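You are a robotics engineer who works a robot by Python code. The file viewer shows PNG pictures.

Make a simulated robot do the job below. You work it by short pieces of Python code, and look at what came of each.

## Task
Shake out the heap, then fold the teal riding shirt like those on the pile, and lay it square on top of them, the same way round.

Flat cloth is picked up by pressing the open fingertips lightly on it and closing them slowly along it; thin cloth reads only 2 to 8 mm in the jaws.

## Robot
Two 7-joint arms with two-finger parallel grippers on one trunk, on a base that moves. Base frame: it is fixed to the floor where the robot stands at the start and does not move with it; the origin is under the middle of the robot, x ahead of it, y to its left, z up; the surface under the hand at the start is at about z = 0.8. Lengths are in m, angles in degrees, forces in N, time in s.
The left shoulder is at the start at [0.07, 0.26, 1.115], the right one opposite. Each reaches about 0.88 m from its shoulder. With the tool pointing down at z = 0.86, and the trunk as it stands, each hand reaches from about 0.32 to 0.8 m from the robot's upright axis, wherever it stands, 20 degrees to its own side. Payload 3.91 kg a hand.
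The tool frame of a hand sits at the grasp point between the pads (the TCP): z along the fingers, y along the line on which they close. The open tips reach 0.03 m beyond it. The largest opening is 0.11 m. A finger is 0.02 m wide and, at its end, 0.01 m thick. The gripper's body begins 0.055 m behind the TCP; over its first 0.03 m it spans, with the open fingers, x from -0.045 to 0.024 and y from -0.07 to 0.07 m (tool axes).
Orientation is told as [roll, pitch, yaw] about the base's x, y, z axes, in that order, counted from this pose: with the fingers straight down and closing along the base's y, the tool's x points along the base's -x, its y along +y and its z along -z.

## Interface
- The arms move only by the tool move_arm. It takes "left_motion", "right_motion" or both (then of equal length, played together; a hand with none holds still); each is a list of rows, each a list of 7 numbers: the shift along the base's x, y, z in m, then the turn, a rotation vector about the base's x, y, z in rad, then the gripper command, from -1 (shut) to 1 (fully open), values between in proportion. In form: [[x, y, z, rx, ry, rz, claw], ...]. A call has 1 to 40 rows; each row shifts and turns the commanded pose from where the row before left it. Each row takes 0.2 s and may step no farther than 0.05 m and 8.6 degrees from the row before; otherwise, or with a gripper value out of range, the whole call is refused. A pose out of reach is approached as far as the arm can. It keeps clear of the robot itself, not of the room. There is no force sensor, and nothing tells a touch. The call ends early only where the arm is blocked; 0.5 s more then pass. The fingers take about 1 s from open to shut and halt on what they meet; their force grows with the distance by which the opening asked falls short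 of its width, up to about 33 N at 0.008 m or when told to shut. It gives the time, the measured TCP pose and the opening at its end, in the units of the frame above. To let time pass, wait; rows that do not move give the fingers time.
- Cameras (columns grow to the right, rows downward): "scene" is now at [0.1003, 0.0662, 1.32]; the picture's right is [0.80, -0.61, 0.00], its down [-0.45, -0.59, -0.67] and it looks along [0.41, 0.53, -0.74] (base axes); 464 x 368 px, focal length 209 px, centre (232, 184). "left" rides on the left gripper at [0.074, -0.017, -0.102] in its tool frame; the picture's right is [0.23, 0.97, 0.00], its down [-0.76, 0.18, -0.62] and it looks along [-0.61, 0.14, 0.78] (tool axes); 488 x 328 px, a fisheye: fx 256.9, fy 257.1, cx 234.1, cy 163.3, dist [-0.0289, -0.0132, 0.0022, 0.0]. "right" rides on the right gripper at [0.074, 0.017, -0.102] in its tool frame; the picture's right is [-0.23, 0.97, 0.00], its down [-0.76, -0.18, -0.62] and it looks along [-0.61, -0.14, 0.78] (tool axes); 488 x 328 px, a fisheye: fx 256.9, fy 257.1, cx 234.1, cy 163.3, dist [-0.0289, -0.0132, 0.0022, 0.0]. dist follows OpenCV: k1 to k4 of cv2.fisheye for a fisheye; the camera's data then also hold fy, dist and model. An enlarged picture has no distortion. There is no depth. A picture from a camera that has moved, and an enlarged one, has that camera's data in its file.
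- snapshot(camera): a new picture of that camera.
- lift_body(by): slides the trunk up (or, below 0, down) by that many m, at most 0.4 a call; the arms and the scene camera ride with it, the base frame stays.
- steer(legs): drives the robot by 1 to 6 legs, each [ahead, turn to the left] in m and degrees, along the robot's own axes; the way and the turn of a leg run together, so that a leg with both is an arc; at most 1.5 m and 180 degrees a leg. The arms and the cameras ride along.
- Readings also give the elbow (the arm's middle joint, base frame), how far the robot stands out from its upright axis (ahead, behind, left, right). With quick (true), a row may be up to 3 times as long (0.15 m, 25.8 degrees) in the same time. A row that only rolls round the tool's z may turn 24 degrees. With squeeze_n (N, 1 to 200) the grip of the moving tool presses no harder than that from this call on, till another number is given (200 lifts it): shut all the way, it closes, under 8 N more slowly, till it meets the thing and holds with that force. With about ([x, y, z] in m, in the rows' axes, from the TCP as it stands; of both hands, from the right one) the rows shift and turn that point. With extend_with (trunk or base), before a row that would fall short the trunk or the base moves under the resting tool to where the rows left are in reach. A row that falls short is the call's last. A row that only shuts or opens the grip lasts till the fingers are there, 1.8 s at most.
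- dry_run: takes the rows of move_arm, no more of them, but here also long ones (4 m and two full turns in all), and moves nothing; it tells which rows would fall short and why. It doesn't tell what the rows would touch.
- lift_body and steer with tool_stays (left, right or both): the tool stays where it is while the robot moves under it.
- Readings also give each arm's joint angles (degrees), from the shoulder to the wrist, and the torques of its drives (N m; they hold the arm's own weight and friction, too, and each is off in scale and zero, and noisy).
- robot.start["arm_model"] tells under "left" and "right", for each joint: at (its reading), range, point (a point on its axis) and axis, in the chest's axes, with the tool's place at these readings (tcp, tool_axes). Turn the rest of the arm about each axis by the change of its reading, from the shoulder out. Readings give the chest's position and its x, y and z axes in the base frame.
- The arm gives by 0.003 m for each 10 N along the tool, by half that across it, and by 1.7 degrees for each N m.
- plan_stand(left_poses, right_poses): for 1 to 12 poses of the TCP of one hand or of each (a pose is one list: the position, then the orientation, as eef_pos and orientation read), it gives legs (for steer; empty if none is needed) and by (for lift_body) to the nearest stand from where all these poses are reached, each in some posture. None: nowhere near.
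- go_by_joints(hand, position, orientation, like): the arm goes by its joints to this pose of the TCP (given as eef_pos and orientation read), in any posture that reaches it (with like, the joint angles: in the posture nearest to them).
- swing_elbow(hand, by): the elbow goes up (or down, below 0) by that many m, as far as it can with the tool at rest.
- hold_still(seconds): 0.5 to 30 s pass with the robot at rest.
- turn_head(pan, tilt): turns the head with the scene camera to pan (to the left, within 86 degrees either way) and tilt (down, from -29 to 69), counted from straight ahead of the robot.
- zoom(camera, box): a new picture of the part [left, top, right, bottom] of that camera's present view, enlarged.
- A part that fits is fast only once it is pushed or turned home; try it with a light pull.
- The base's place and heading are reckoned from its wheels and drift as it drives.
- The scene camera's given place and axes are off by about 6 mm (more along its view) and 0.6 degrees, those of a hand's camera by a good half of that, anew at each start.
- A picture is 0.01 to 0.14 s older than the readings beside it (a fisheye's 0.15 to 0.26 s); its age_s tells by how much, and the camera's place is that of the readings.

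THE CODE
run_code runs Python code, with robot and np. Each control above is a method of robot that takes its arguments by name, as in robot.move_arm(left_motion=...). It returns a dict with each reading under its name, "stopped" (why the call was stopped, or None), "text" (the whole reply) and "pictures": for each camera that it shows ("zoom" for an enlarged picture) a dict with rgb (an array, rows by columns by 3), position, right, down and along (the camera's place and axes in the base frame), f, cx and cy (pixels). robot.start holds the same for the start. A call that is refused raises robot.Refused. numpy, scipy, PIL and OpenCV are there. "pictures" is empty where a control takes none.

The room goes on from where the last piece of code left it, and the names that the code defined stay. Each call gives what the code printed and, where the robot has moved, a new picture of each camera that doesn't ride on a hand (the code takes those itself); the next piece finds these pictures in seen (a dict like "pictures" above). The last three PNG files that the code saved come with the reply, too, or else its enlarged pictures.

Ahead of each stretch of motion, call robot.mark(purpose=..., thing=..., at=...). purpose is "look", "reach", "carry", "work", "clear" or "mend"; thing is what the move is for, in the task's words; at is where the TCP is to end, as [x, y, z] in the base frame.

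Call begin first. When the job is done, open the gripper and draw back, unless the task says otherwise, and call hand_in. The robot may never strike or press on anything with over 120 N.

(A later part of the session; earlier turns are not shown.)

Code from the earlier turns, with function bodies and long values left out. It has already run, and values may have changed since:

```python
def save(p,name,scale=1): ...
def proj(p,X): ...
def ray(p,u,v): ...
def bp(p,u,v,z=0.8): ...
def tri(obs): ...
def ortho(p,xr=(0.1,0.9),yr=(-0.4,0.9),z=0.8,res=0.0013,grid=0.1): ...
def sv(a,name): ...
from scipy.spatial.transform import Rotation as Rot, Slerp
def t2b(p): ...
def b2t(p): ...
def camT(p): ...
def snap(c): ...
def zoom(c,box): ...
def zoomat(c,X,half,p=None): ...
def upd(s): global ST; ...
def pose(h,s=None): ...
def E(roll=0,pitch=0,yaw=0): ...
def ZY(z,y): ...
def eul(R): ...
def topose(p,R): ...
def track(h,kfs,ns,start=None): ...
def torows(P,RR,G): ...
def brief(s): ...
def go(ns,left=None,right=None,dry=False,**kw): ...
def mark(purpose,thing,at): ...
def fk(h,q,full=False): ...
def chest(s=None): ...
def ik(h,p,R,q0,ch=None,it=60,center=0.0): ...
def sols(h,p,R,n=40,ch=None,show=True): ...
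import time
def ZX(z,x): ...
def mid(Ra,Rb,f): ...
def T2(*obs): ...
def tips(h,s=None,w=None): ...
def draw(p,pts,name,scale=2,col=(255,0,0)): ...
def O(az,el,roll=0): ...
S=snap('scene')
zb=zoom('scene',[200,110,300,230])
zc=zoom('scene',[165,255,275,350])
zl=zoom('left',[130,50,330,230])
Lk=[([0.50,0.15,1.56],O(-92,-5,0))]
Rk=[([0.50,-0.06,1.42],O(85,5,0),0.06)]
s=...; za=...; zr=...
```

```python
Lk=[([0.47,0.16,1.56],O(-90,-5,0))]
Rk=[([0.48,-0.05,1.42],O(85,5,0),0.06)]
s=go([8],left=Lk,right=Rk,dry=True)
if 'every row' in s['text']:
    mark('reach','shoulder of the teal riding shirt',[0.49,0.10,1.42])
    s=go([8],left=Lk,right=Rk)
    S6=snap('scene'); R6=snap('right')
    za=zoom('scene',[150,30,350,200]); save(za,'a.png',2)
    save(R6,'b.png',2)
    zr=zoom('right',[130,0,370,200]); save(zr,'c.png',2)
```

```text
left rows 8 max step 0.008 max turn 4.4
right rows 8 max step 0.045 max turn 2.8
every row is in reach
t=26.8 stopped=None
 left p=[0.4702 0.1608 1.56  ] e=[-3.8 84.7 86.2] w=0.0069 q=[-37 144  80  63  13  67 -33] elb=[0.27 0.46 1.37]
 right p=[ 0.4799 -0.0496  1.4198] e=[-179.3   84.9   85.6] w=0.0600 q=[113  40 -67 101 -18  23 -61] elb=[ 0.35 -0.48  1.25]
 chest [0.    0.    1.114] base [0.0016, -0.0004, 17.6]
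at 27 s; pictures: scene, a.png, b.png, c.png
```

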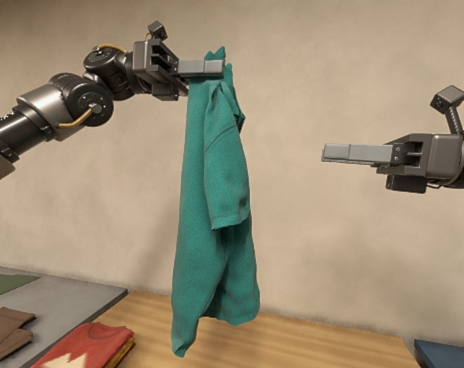

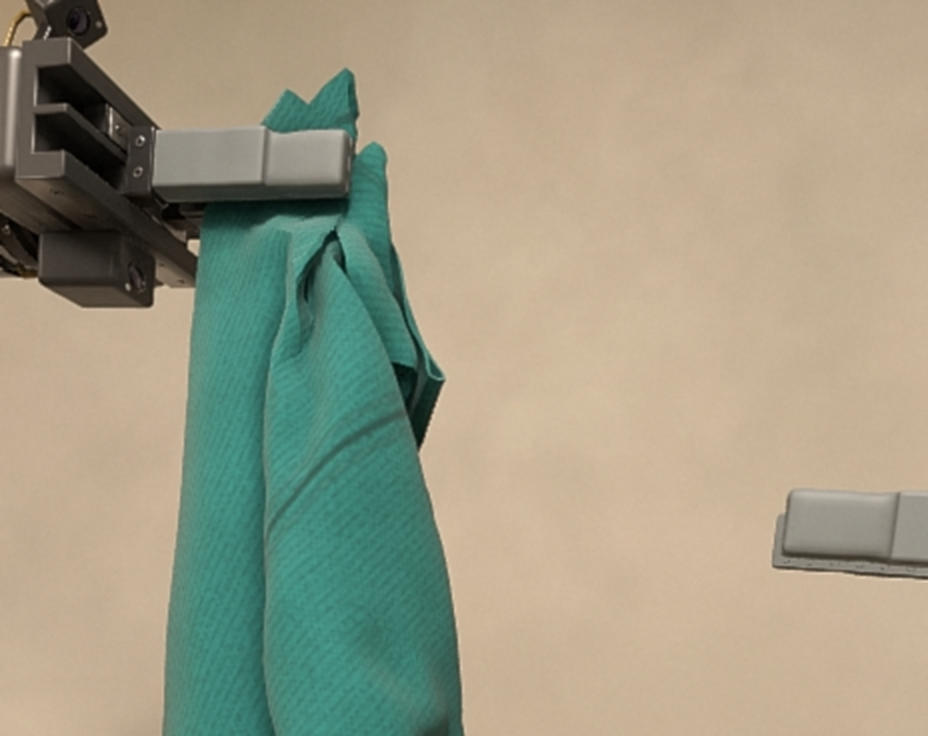

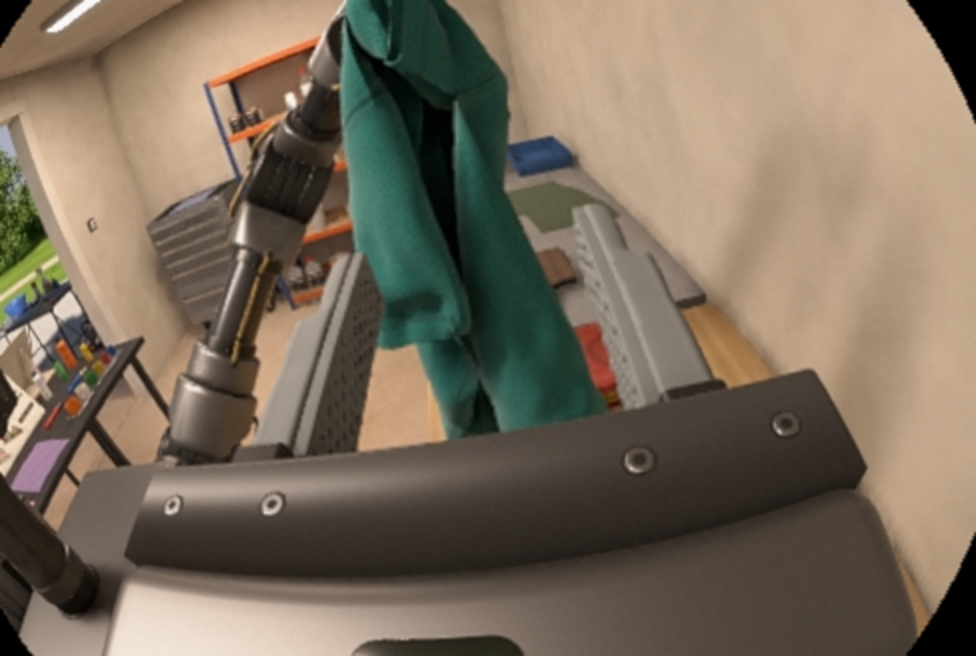

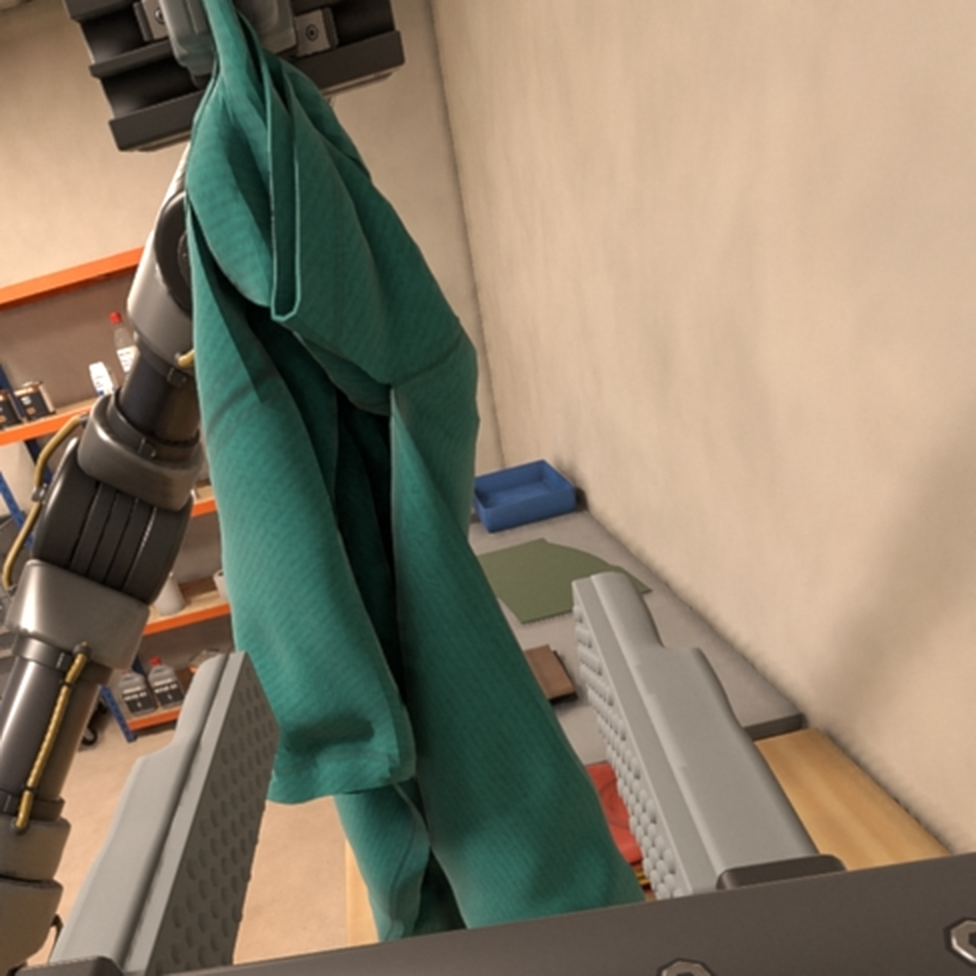

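```python
ZR6=zr; ZS6=za; LP6=pose('left')
print(T2((za,443,378),(zr,285,320)), T2((za,403,410),(zr,270,372)))
Lk=[([0.39,0.14,1.42],O(-125,-5,0))]
Rk=[([0.51,-0.01,1.30],O(135,5,0),0.05)]
s=go([9],left=Lk,right=Rk,dry=True)
s=go([9,4],left=Lk+[(None,)],right=Rk+[([0.42,0.07,1.29],O(145,0,0),0.05)],dry=True)
```

```text
[0.467  0.0905 1.4781] [array([0.1, 2.8]), array([-1.9, -3.5])]
[0.4577 0.1029 1.4658] [array([0.2, 2.5]), array([-1.5, -2.8])]
[0.4670066  0.0904858  1.47813274] [0.45771059 0.10287399 1.46575743]
left rows 9 max step 0.024 max turn 3.9
right rows 9 max step 0.019 max turn 5.6
every row is in reach
left rows 13 max step 0.025 max turn 3.9
right rows 13 max step 0.039 max turn 5.6
every row is in reach
at 30 s; pictures: scene
```

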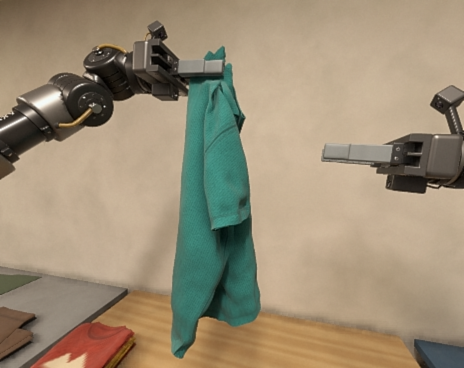

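```python
Lk=[([0.39,0.14,1.42],O(-127,-5,0))]
Rk=[([0.52,0.005,1.335],O(135,5,0),0.05)]
mark('reach','shoulder of the teal riding shirt',[0.435,0.095,1.335])
s=go([9],left=Lk,right=Rk)
time.sleep(1.5)
S7=snap('scene'); R7=snap('right')
ZS7=zoom('scene',[120,70,350,250]); save(ZS7,'a.png',2)
save(R7,'b.png',2)
ZR7=zoom('right',[130,0,370,200]); save(ZR7,'c.png',2)
```

```text
t=33.2 stopped=None
 left p=[0.3895 0.1391 1.4201] e=[-1.2 85.1 51.6] w=0.0069 q=[-65 141 102  86  31  76 -28] elb=[0.35 0.48 1.25]
 right p=[0.5196 0.0051 1.335 ] e=[-178.    84.9  137.3] w=0.0501 q=[100  12 -68  58  -7  87 -71] elb=[ 0.44 -0.31  1.19]
 chest [ 0.    -0.     1.115] base [0.0016, -0.0004, 17.6]
at 35 s; pictures: scene, a.png, b.png, c.png
```

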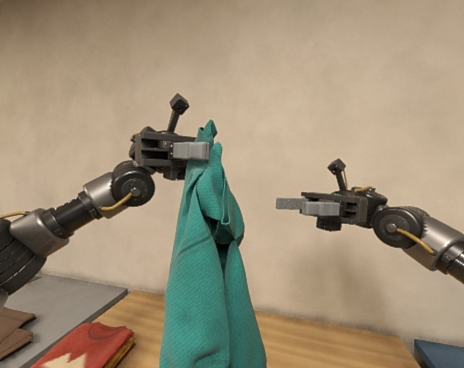

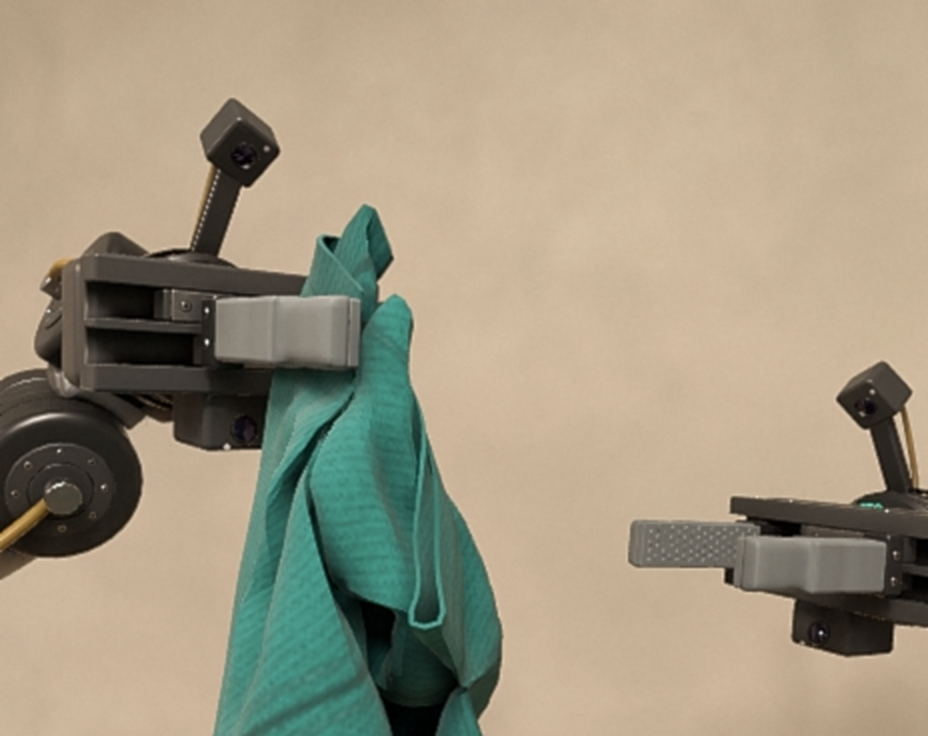

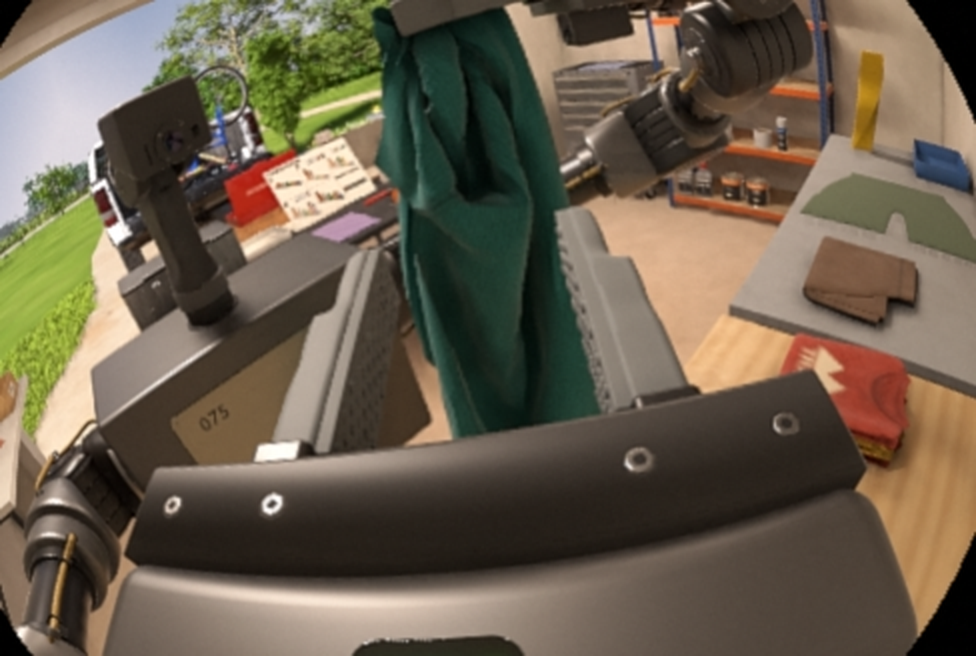

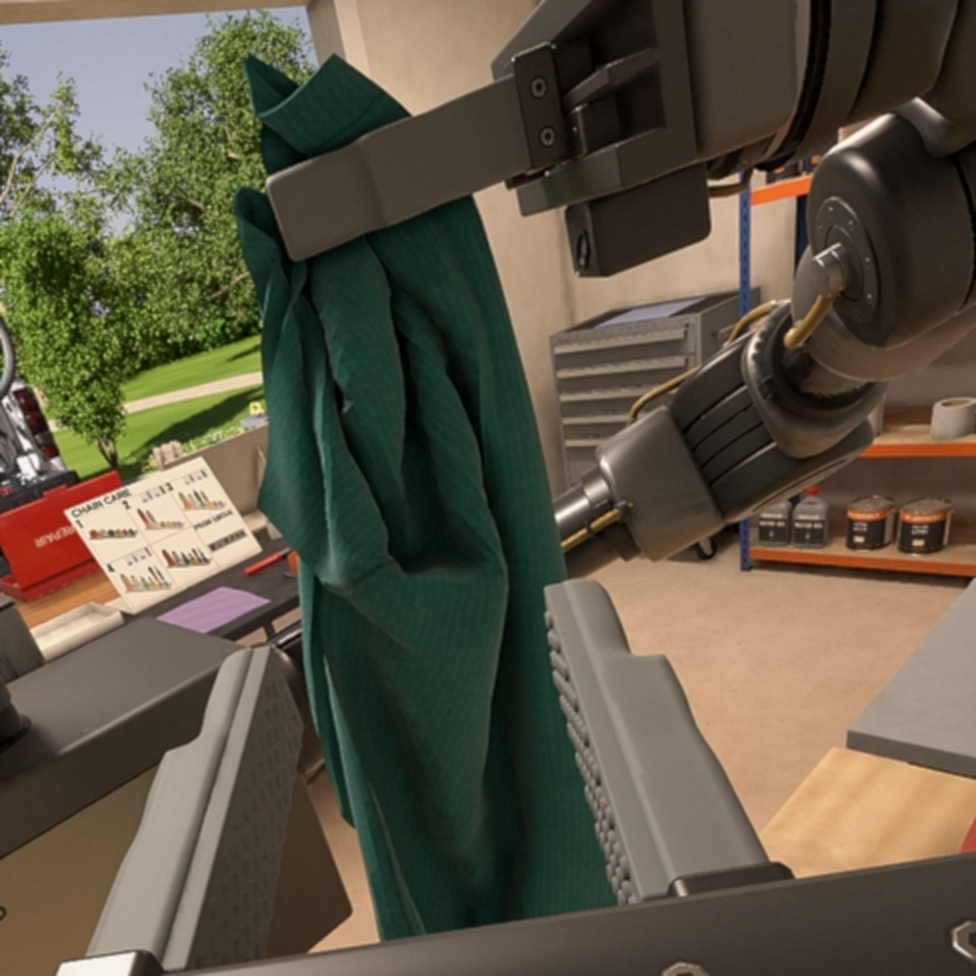

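```python
def bright(p,name,g=0.6,scale=2):
    a_=(255*(p['rgb']/255.)**g).astype(np.uint8); q=dict(p); q['rgb']=a_; save(q,name,scale)
ZR7b=zoom('right',[175,10,295,140]); bright(ZR7b,'a.png',0.55)
ZS7b=zoom('scene',[165,150,290,260]); bright(ZS7b,'b.png',0.8)
ZS7c=zoom('scene',[130,230,310,368]); bright(ZS7c,'c.png',0.8)
```

```text
at 35 s; pictures: a.png, b.png, c.png
```

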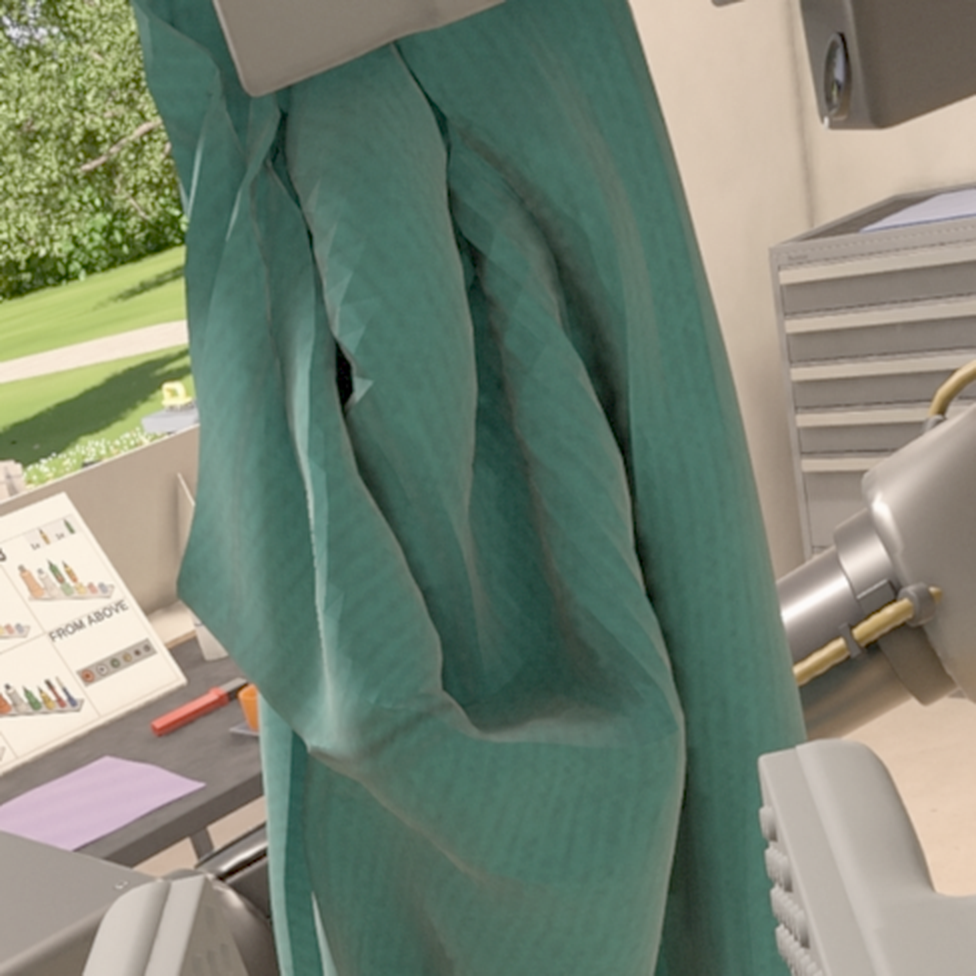

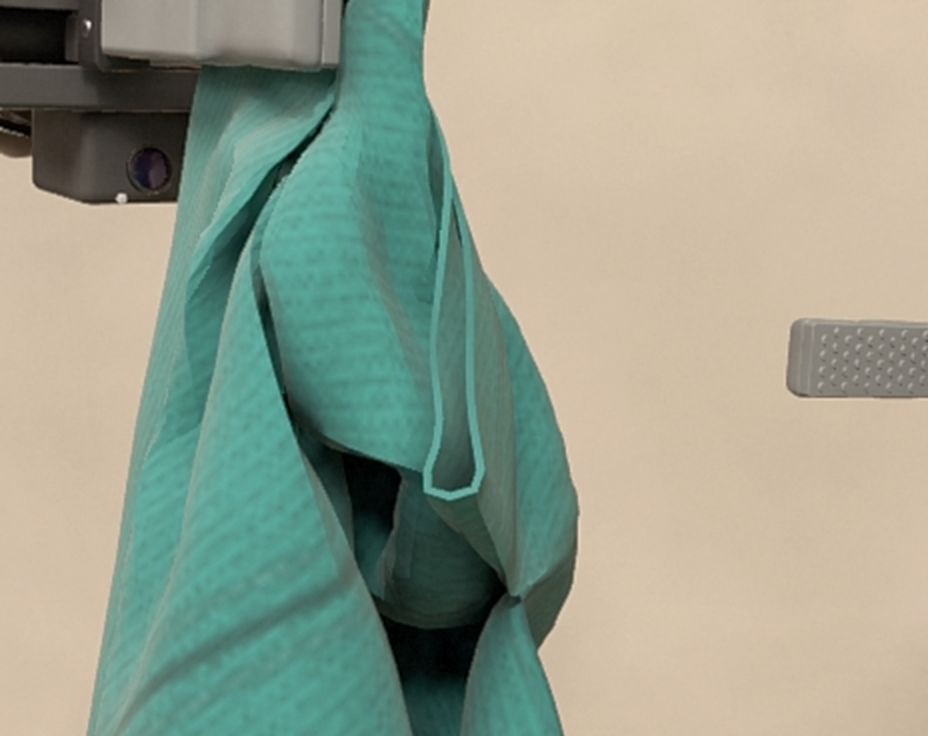

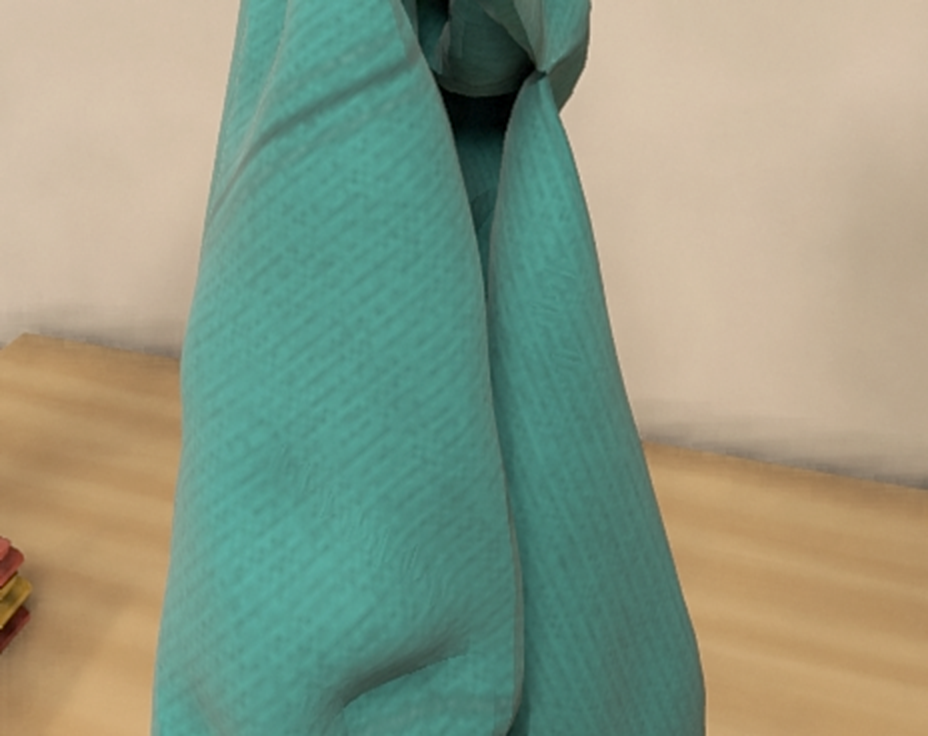

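```python
LP7=pose('left')
def inframe(p,P):
    q=dict(p); q['position']=P[1].T@(p['position']-P[0])
    for k in ('right','down','along'): q[k]=P[1].T@p[k]
    return q
A6,B6,A7,B7=inframe(ZS6,LP6),inframe(ZR6,LP6),inframe(ZS7,LP7),inframe(ZR7,LP7)
print('tip'); X1=T2((A6,443,378),(B6,285,320),(A7,427,627),(B7,258,505))
T2((B6,285,320),(B7,258,505))
print('bump'); X2=T2((A6,375,143),(A7,395,295),(B7,240,188))
print('armpit'); X3=T2((B6,390,386),(A7,463,688),(B7,325,583))
# scene calibration points: tip of near finger of each hand
for nm,p,P,h,px,sy,w in (('L6',ZS6,LP6,'left',(352,163),None,0.007),):
    for sy in (1,-1): print(nm,sy,proj(p,P[0]+P[1]@np.array([0,sy*(w/2+0.009),0.03]))*2)
draw(ZS7,list(tips('left'))+list(tips('right')),'a.png')
```

```text
tip
[-0.0753  0.0024  0.0736] [array([-4.9,  3.5]), array([ 0.9, -4.7]), array([-1.7,  4.5]), array([-6.1, -1.9])]
[-0.078   0.0038  0.0702] [array([0.3, 0.5]), array([-0.1, -0.3])]
bump
[ 0.0114 -0.0059  0.0396] [array([-2.6,  3.7]), array([-2. ,  1.1]), array([-6.4, -4.4])]
armpit
[-0.1036 -0.0239  0.0558] [array([ 3.5, -3.1]), array([-3.6,  4.8]), array([-1.6, -1.8])]
L6 1 [326.96806657 159.1791761 ]
L6 -1 [348.02219943 190.80998754]
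at 35 s; pictures: a.png
```

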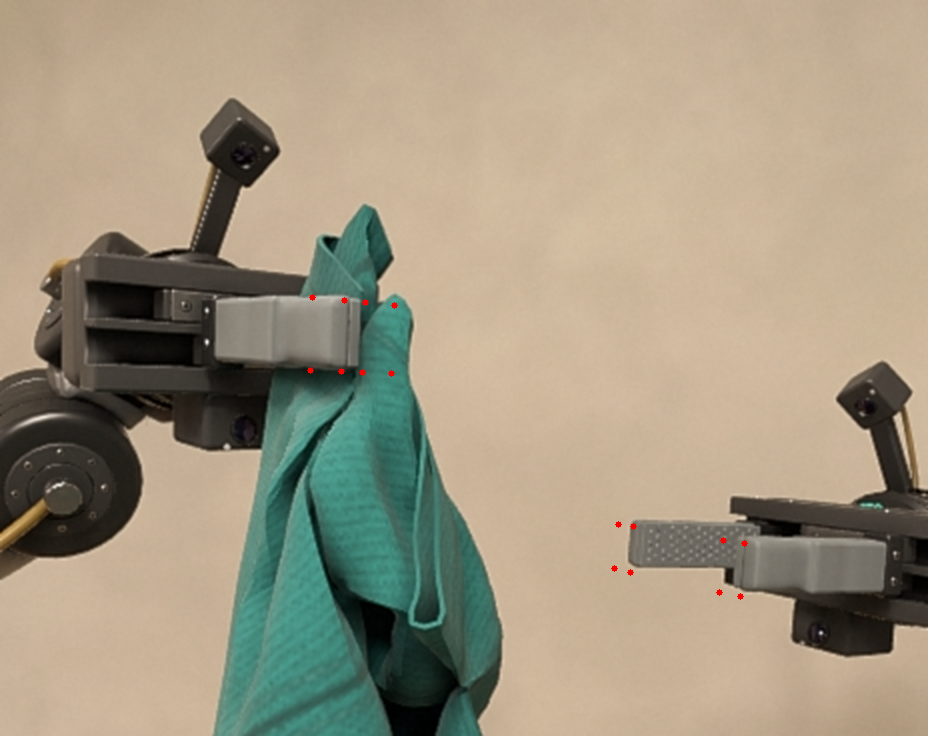

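```python
SC=dict(rv=np.array([0.005,0.0145,0.0]),t=np.zeros(3))  # correction in camera axes
def fixscene(p):
    q=dict(p); M=np.stack([p['right'],p['down'],p['along']],1)
    M2=M@Rot.from_rotvec(-SC['rv']).as_matrix()
    q['right'],q['down'],q['along']=M2.T; q['position']=p['position']+M@SC['t']; q['raw']=p
    return q
print(proj(ZS7,tips('right')[4])*2,proj(fixscene(ZS7),tips('right')[4])*2)
for i in (0,4): print(proj(fixscene(ZS7),tips('right')[i:i+4])*2)
_snap,_zoom=snap,zoom
def snap(c):
    p=_snap(c); return fixscene(p) if c=='scene' else p
def zoom(c,box):
    p=_zoom(c,box); return fixscene(p) if c=='scene' else p
pL=np.array([0.47,0.17,1.53]); RL=O(-92,-5,0)
G=pL+RL@np.array([-0.047,0.002,0.068]); RG=O(80,0,0)
pre=G-0.055*RG[:,2]; print(G,pre)
Lk=[(pL,RL)]; Rk=[(pre,RG,0.04)]
s=go([9],left=Lk,right=Rk,dry=True)
if 'every row' in s['text']:
    mark('reach','sleeve cuff of the teal riding shirt',G)
    s=go([9],left=Lk,right=Rk)
    time.sleep(1.5)
    S8=snap('scene'); R8=snap('right')
    ZS8=zoomat('scene',G,70,S8); save(ZS8,'a.png',2)
    ZR8=zoom('right',[150,0,350,200]); bright(ZR8,'b.png',0.8)
```

```text
[723.90778404 540.25453448] [737.35502635 536.35669837]
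[[646.3980217  522.36500065]
 [642.81153344 568.34091286]
 [627.28498094 564.87200459]
 [630.77839502 519.96227097]]
[[737.35502635 536.35669837]
 [733.21734925 588.53918177]
 [754.2706562  593.24286539]
 [758.53895841 539.6153718 ]]
[0.46578004 0.10646365 1.47725226] [0.45622939 0.05229922 1.47725226]
left rows 9 max step 0.021 max turn 3.9
right rows 9 max step 0.024 max turn 6.2
every row is in reach
t=38.2 stopped=None
 left p=[0.4693 0.1706 1.5302] e=[ 1.9 84.9 89.9] w=0.0069 q=[-39 140  78  69  16  66 -32] elb=[0.27 0.48 1.35]
 right p=[0.4562 0.0523 1.4776] e=[139.1  89.6  38.9] w=0.0399 q=[127  26 -72  92 -24  15 -54] elb=[ 0.35 -0.4   1.34]
 chest [-0.     0.     1.115] base [0.0016, -0.0004, 17.6]
at 40 s; pictures: scene, a.png, b.png
```

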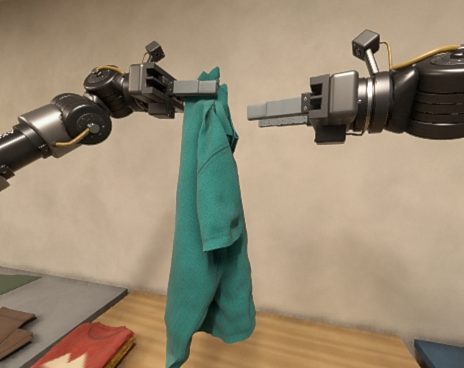

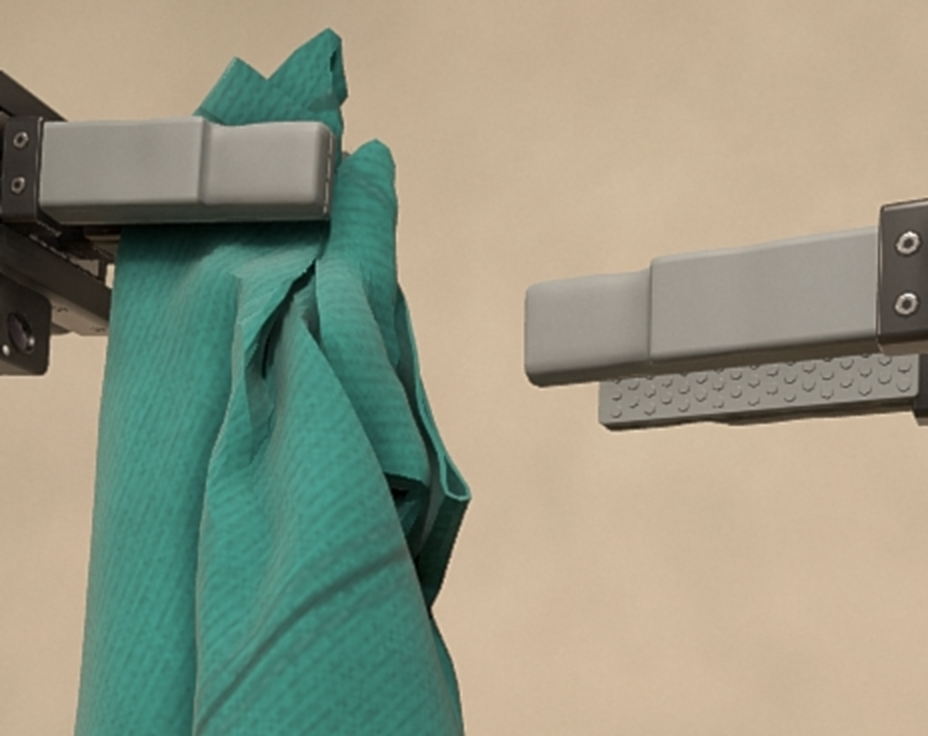

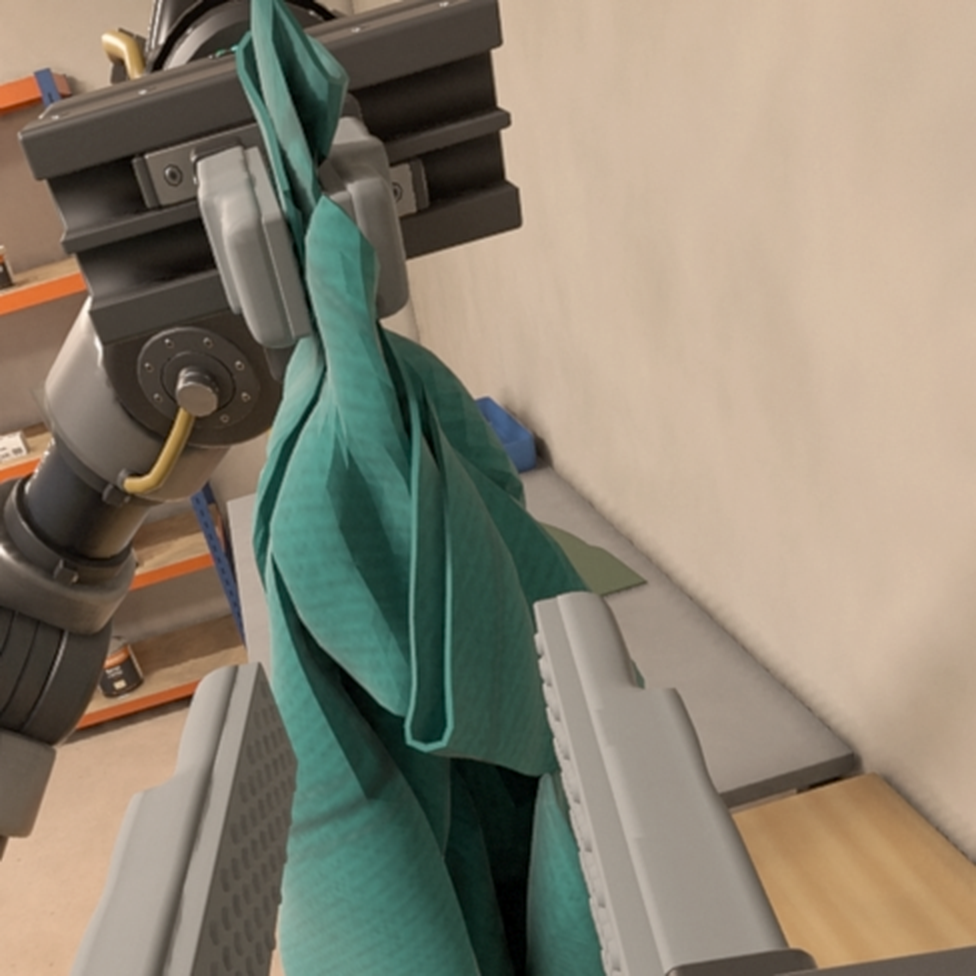

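```python
Xt=T2((ZS8,460,500),(ZR8,430,745))
Xb=T2((ZS8,376,141),(ZR8,328,196))
# edge points: intersect scene rays with the vertical plane of the cuff edge seen from the right camera
def edgept(pa,ua,va,pb,pts):
    best=None
    for f in np.linspace(0,1,101):
        u,v=np.array(pts[0])*(1-f)+np.array(pts[1])*f
        X,e=tri([(pa,ua/2,va/2),(pb,u/2,v/2)]); n=np.abs(e).sum()
        if best is None or n<best[0]: best=(n,X,(u,v))
    print(best[1].round(4),round(best[0],1),np.round(best[2])); return best[1]
for px in ((402,300),(415,365),(428,425)): edgept(ZS8,*px,ZR8,[(425,350),(430,745)])
print('near shoulder ridge')
for px in ((340,380),(375,450)): edgept(ZS8,*px,ZR8,[(275,600),(400,790)])
Xs=T2((ZS8,403,548),(ZR8,375,797))
print(pose('right')[0])
```

```text
[0.465  0.1071 1.4464] [array([0.8, 1.1]), array([-0.9, -1.5])]
[0.4721 0.1305 1.5354] [array([0.2, 0.7]), array([-0.6, -1. ])]
[0.4799 0.1264 1.4996] 0.1 [426. 417.]
[0.4754 0.1217 1.4821] 0.5 [427. 528.]
[0.4715 0.1173 1.4665] 0.2 [428. 619.]
near shoulder ridge
[0.4445 0.1305 1.4718] 0.4 [279. 606.]
[0.4495 0.1238 1.4567] 0.4 [328. 680.]
[0.4515 0.1165 1.4329] [array([2.4, 3.1]), array([-2.3, -3.7])]
[0.45617196 0.05231622 1.4776    ]
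at 40 s; pictures: none, as the robot has not moved
```

```python
RG=O(85,0,0); tip=np.array([0.4745,0.139,1.464]); G=tip-0.03*RG[:,2]
s=go([2,3],right=[(G-0.032*RG[:,2],RG,0.031),(G,RG,0.031)])
s=go([1],right=[(None,None,0.0)])
S9=snap('scene')
save(zoomat('scene',G,70,S9),'a.png',2); bright(zoom('right',[150,0,350,200]),'b.png',0.8)
```

```text
t=41.6 stopped=None
 left p=[0.4699 0.1704 1.53  ] e=[ 2.2 84.9 90.1] w=0.0069 q=[-39 140  78  69  16  66 -32] elb=[0.27 0.48 1.35]
 right p=[0.4727 0.1092 1.4634] e=[ -15.7   89.7 -110.6] w=0.0309 q=[124  17 -73  84 -21  18 -58] elb=[ 0.37 -0.34  1.33]
 chest [0.    0.    1.115] base [0.0016, -0.0004, 17.6]
t=42.8 stopped=None
 left p=[0.47   0.1706 1.5299] e=[ 2.3 84.9 90.2] w=0.0069 q=[-39 140  78  69  16  66 -32] elb=[0.27 0.48 1.35]
 right p=[0.4723 0.1093 1.4633] e=[ -21.7   89.7 -116.7] w=0.0054 q=[124  17 -73  84 -21  18 -58] elb=[ 0.37 -0.34  1.33]
 chest [0.    0.    1.115] base [0.0016, -0.0004, 17.6]
at 43 s; pictures: scene, a.png, b.png
```

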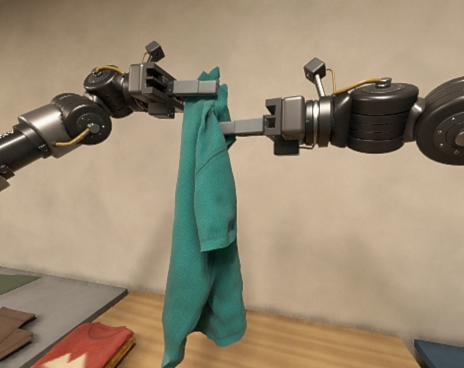

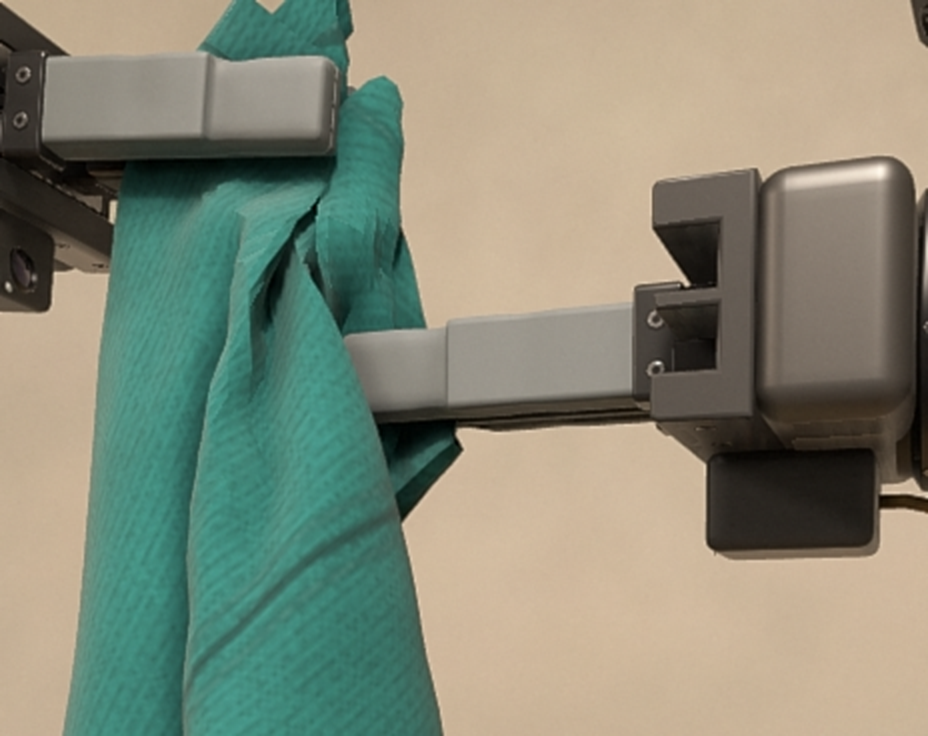

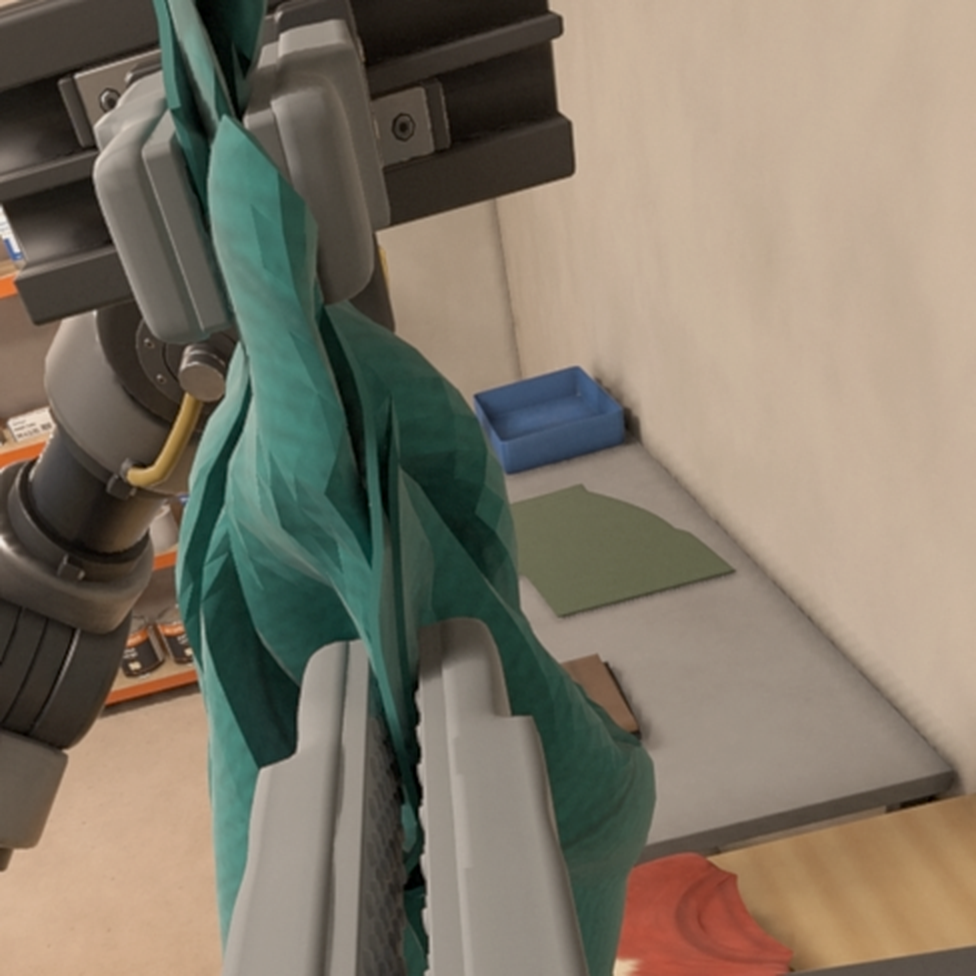

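```python
mark('work','shake out the shirt: let it hang from one sleeve',[0.50,0.05,1.56])
s=go([2,3,4],left=[([0.47,0.175,1.53],None,0.045),([0.465,0.25,1.52],O(-88,-5,0),0.05),([0.44,0.33,1.42],O(-75,-5,0),0.05)],right=[([0.473,0.105,1.465],),([0.48,0.08,1.49],),([0.50,0.05,1.56],O(75,-10,0))])
time.sleep(2.5)
S10=snap('scene')
ZS10a=zoom('scene',[170,40,370,200]); save(ZS10a,'a.png',2)
ZS10b=zoom('scene',[170,190,370,350]); save(ZS10b,'b.png',2)
save(snap('left'),'c.png',2)
```

```text
t=46.4 stopped=None
 left p=[0.4383 0.3302 1.4213] e=[1.000e-01 8.500e+01 1.051e+02] w=0.0501 q=[-18 113  53  93   1  59 -50] elb=[0.14 0.6  1.27]
 right p=[0.4984 0.0506 1.561 ] e=[   0.2   80.2 -104.6] w=0.0054 q=[142  13 -82  57 -35  40 -59] elb=[ 0.3  -0.32  1.41]
 chest [0.    0.    1.115] base [0.0016, -0.0004, 17.6]
at 49 s; pictures: scene, a.png, b.png, c.png
```

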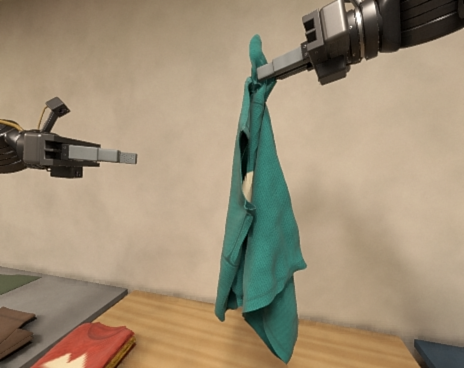

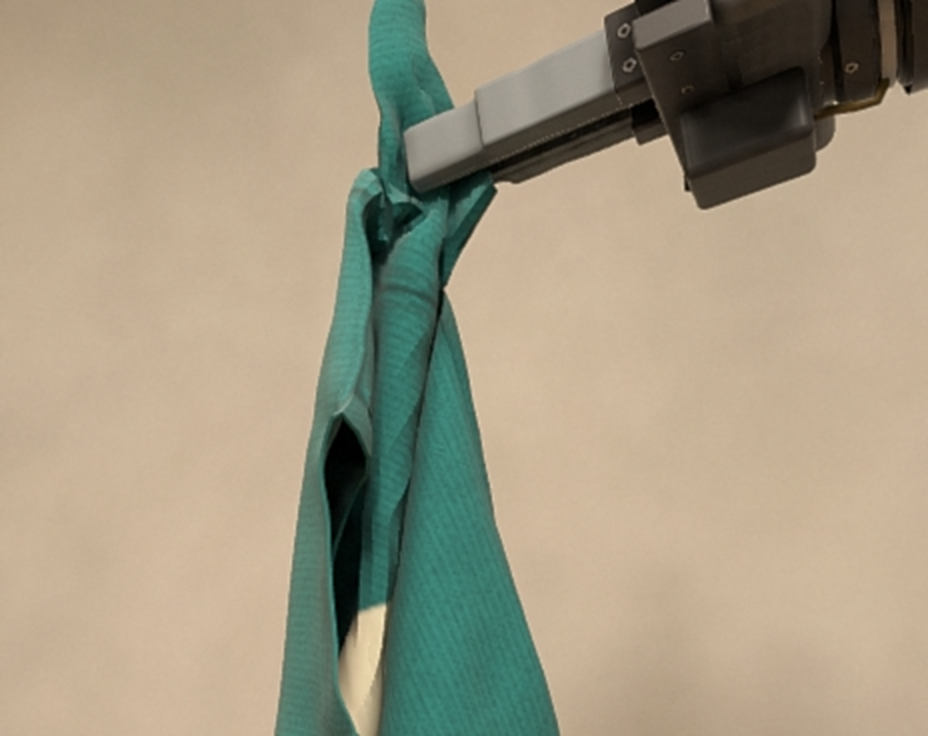

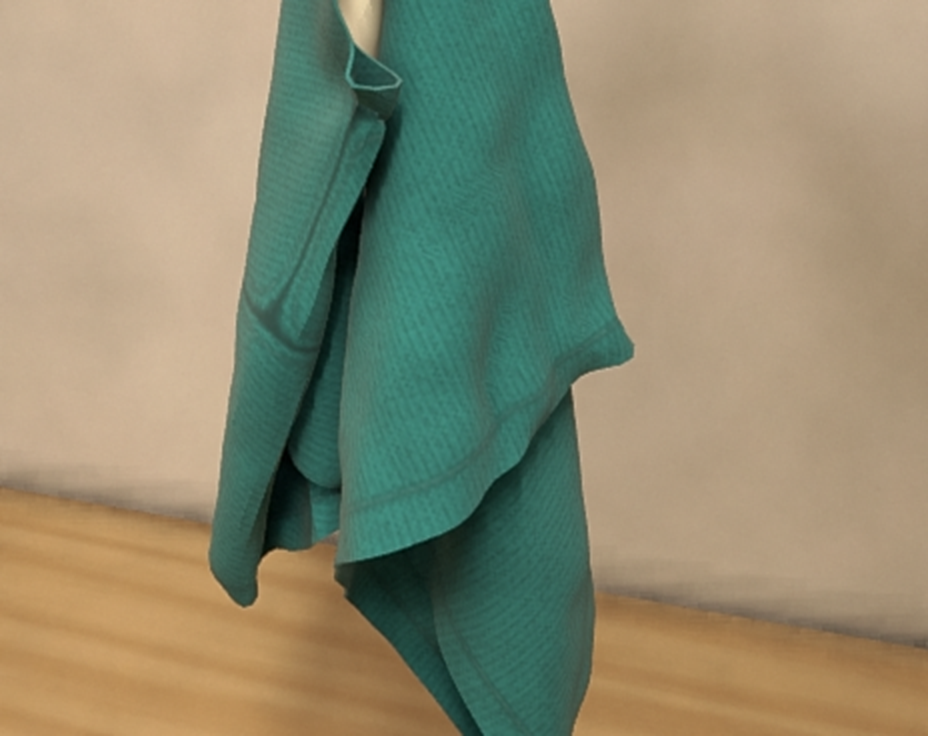

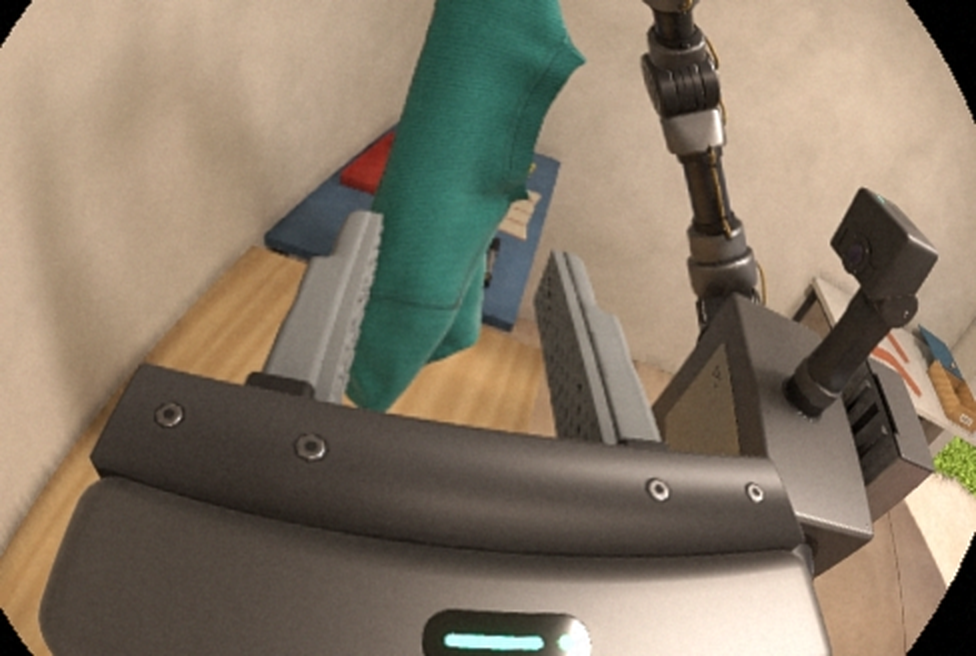

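```python
L10=snap('left'); ZL10=zoom('left',[150,0,330,220]); save(ZL10,'a.png',2)
ZS10c=zoom('scene',[205,195,285,290]); save(ZS10c,'b.png',2)
ZS10d=zoom('scene',[220,60,300,150]); save(ZS10d,'c.png',2)
RP10=pose('right')
sols('left',[0.52,0.13,1.14],O(-50,0,0),60)
s=go([11],right=[([0.62,-0.02,1.55],O(-5,5,0))],dry=True)
```

```text
[ 51  19   3 135 -84 -24 -82] [0.37 0.39 0.91] margin 0
    [ 57  44 -28 135 -46 -25 -83] [0.32 0.51 0.98] margin 9
    [ 73  55 -57 135 -23 -25 -84] [0.3  0.56 1.06] margin 9
    [ 91  59 -84 134  -7 -26 -84] [0.29 0.57 1.12] margin 10
    [ 109   57 -109  134    7  -26  -85] [0.29 0.56 1.18] margin 10
    [-66 124  63 135  12 -25 -85] [0.29 0.56 1.2 ] margin 0
    [-51 132  37 135  30 -25 -86] [0.29 0.53 1.26] margin 9
    [ 131   47 -147  135   34  -25  -86] [0.29 0.52 1.27] margin 0
    [-42 147  12 135  56 -25 -87] [0.31 0.46 1.34] margin 0
right rows 11 max step 0.017 max turn 7.4
every row is in reach
at 49 s; pictures: scene, a.png, b.png, c.png
```

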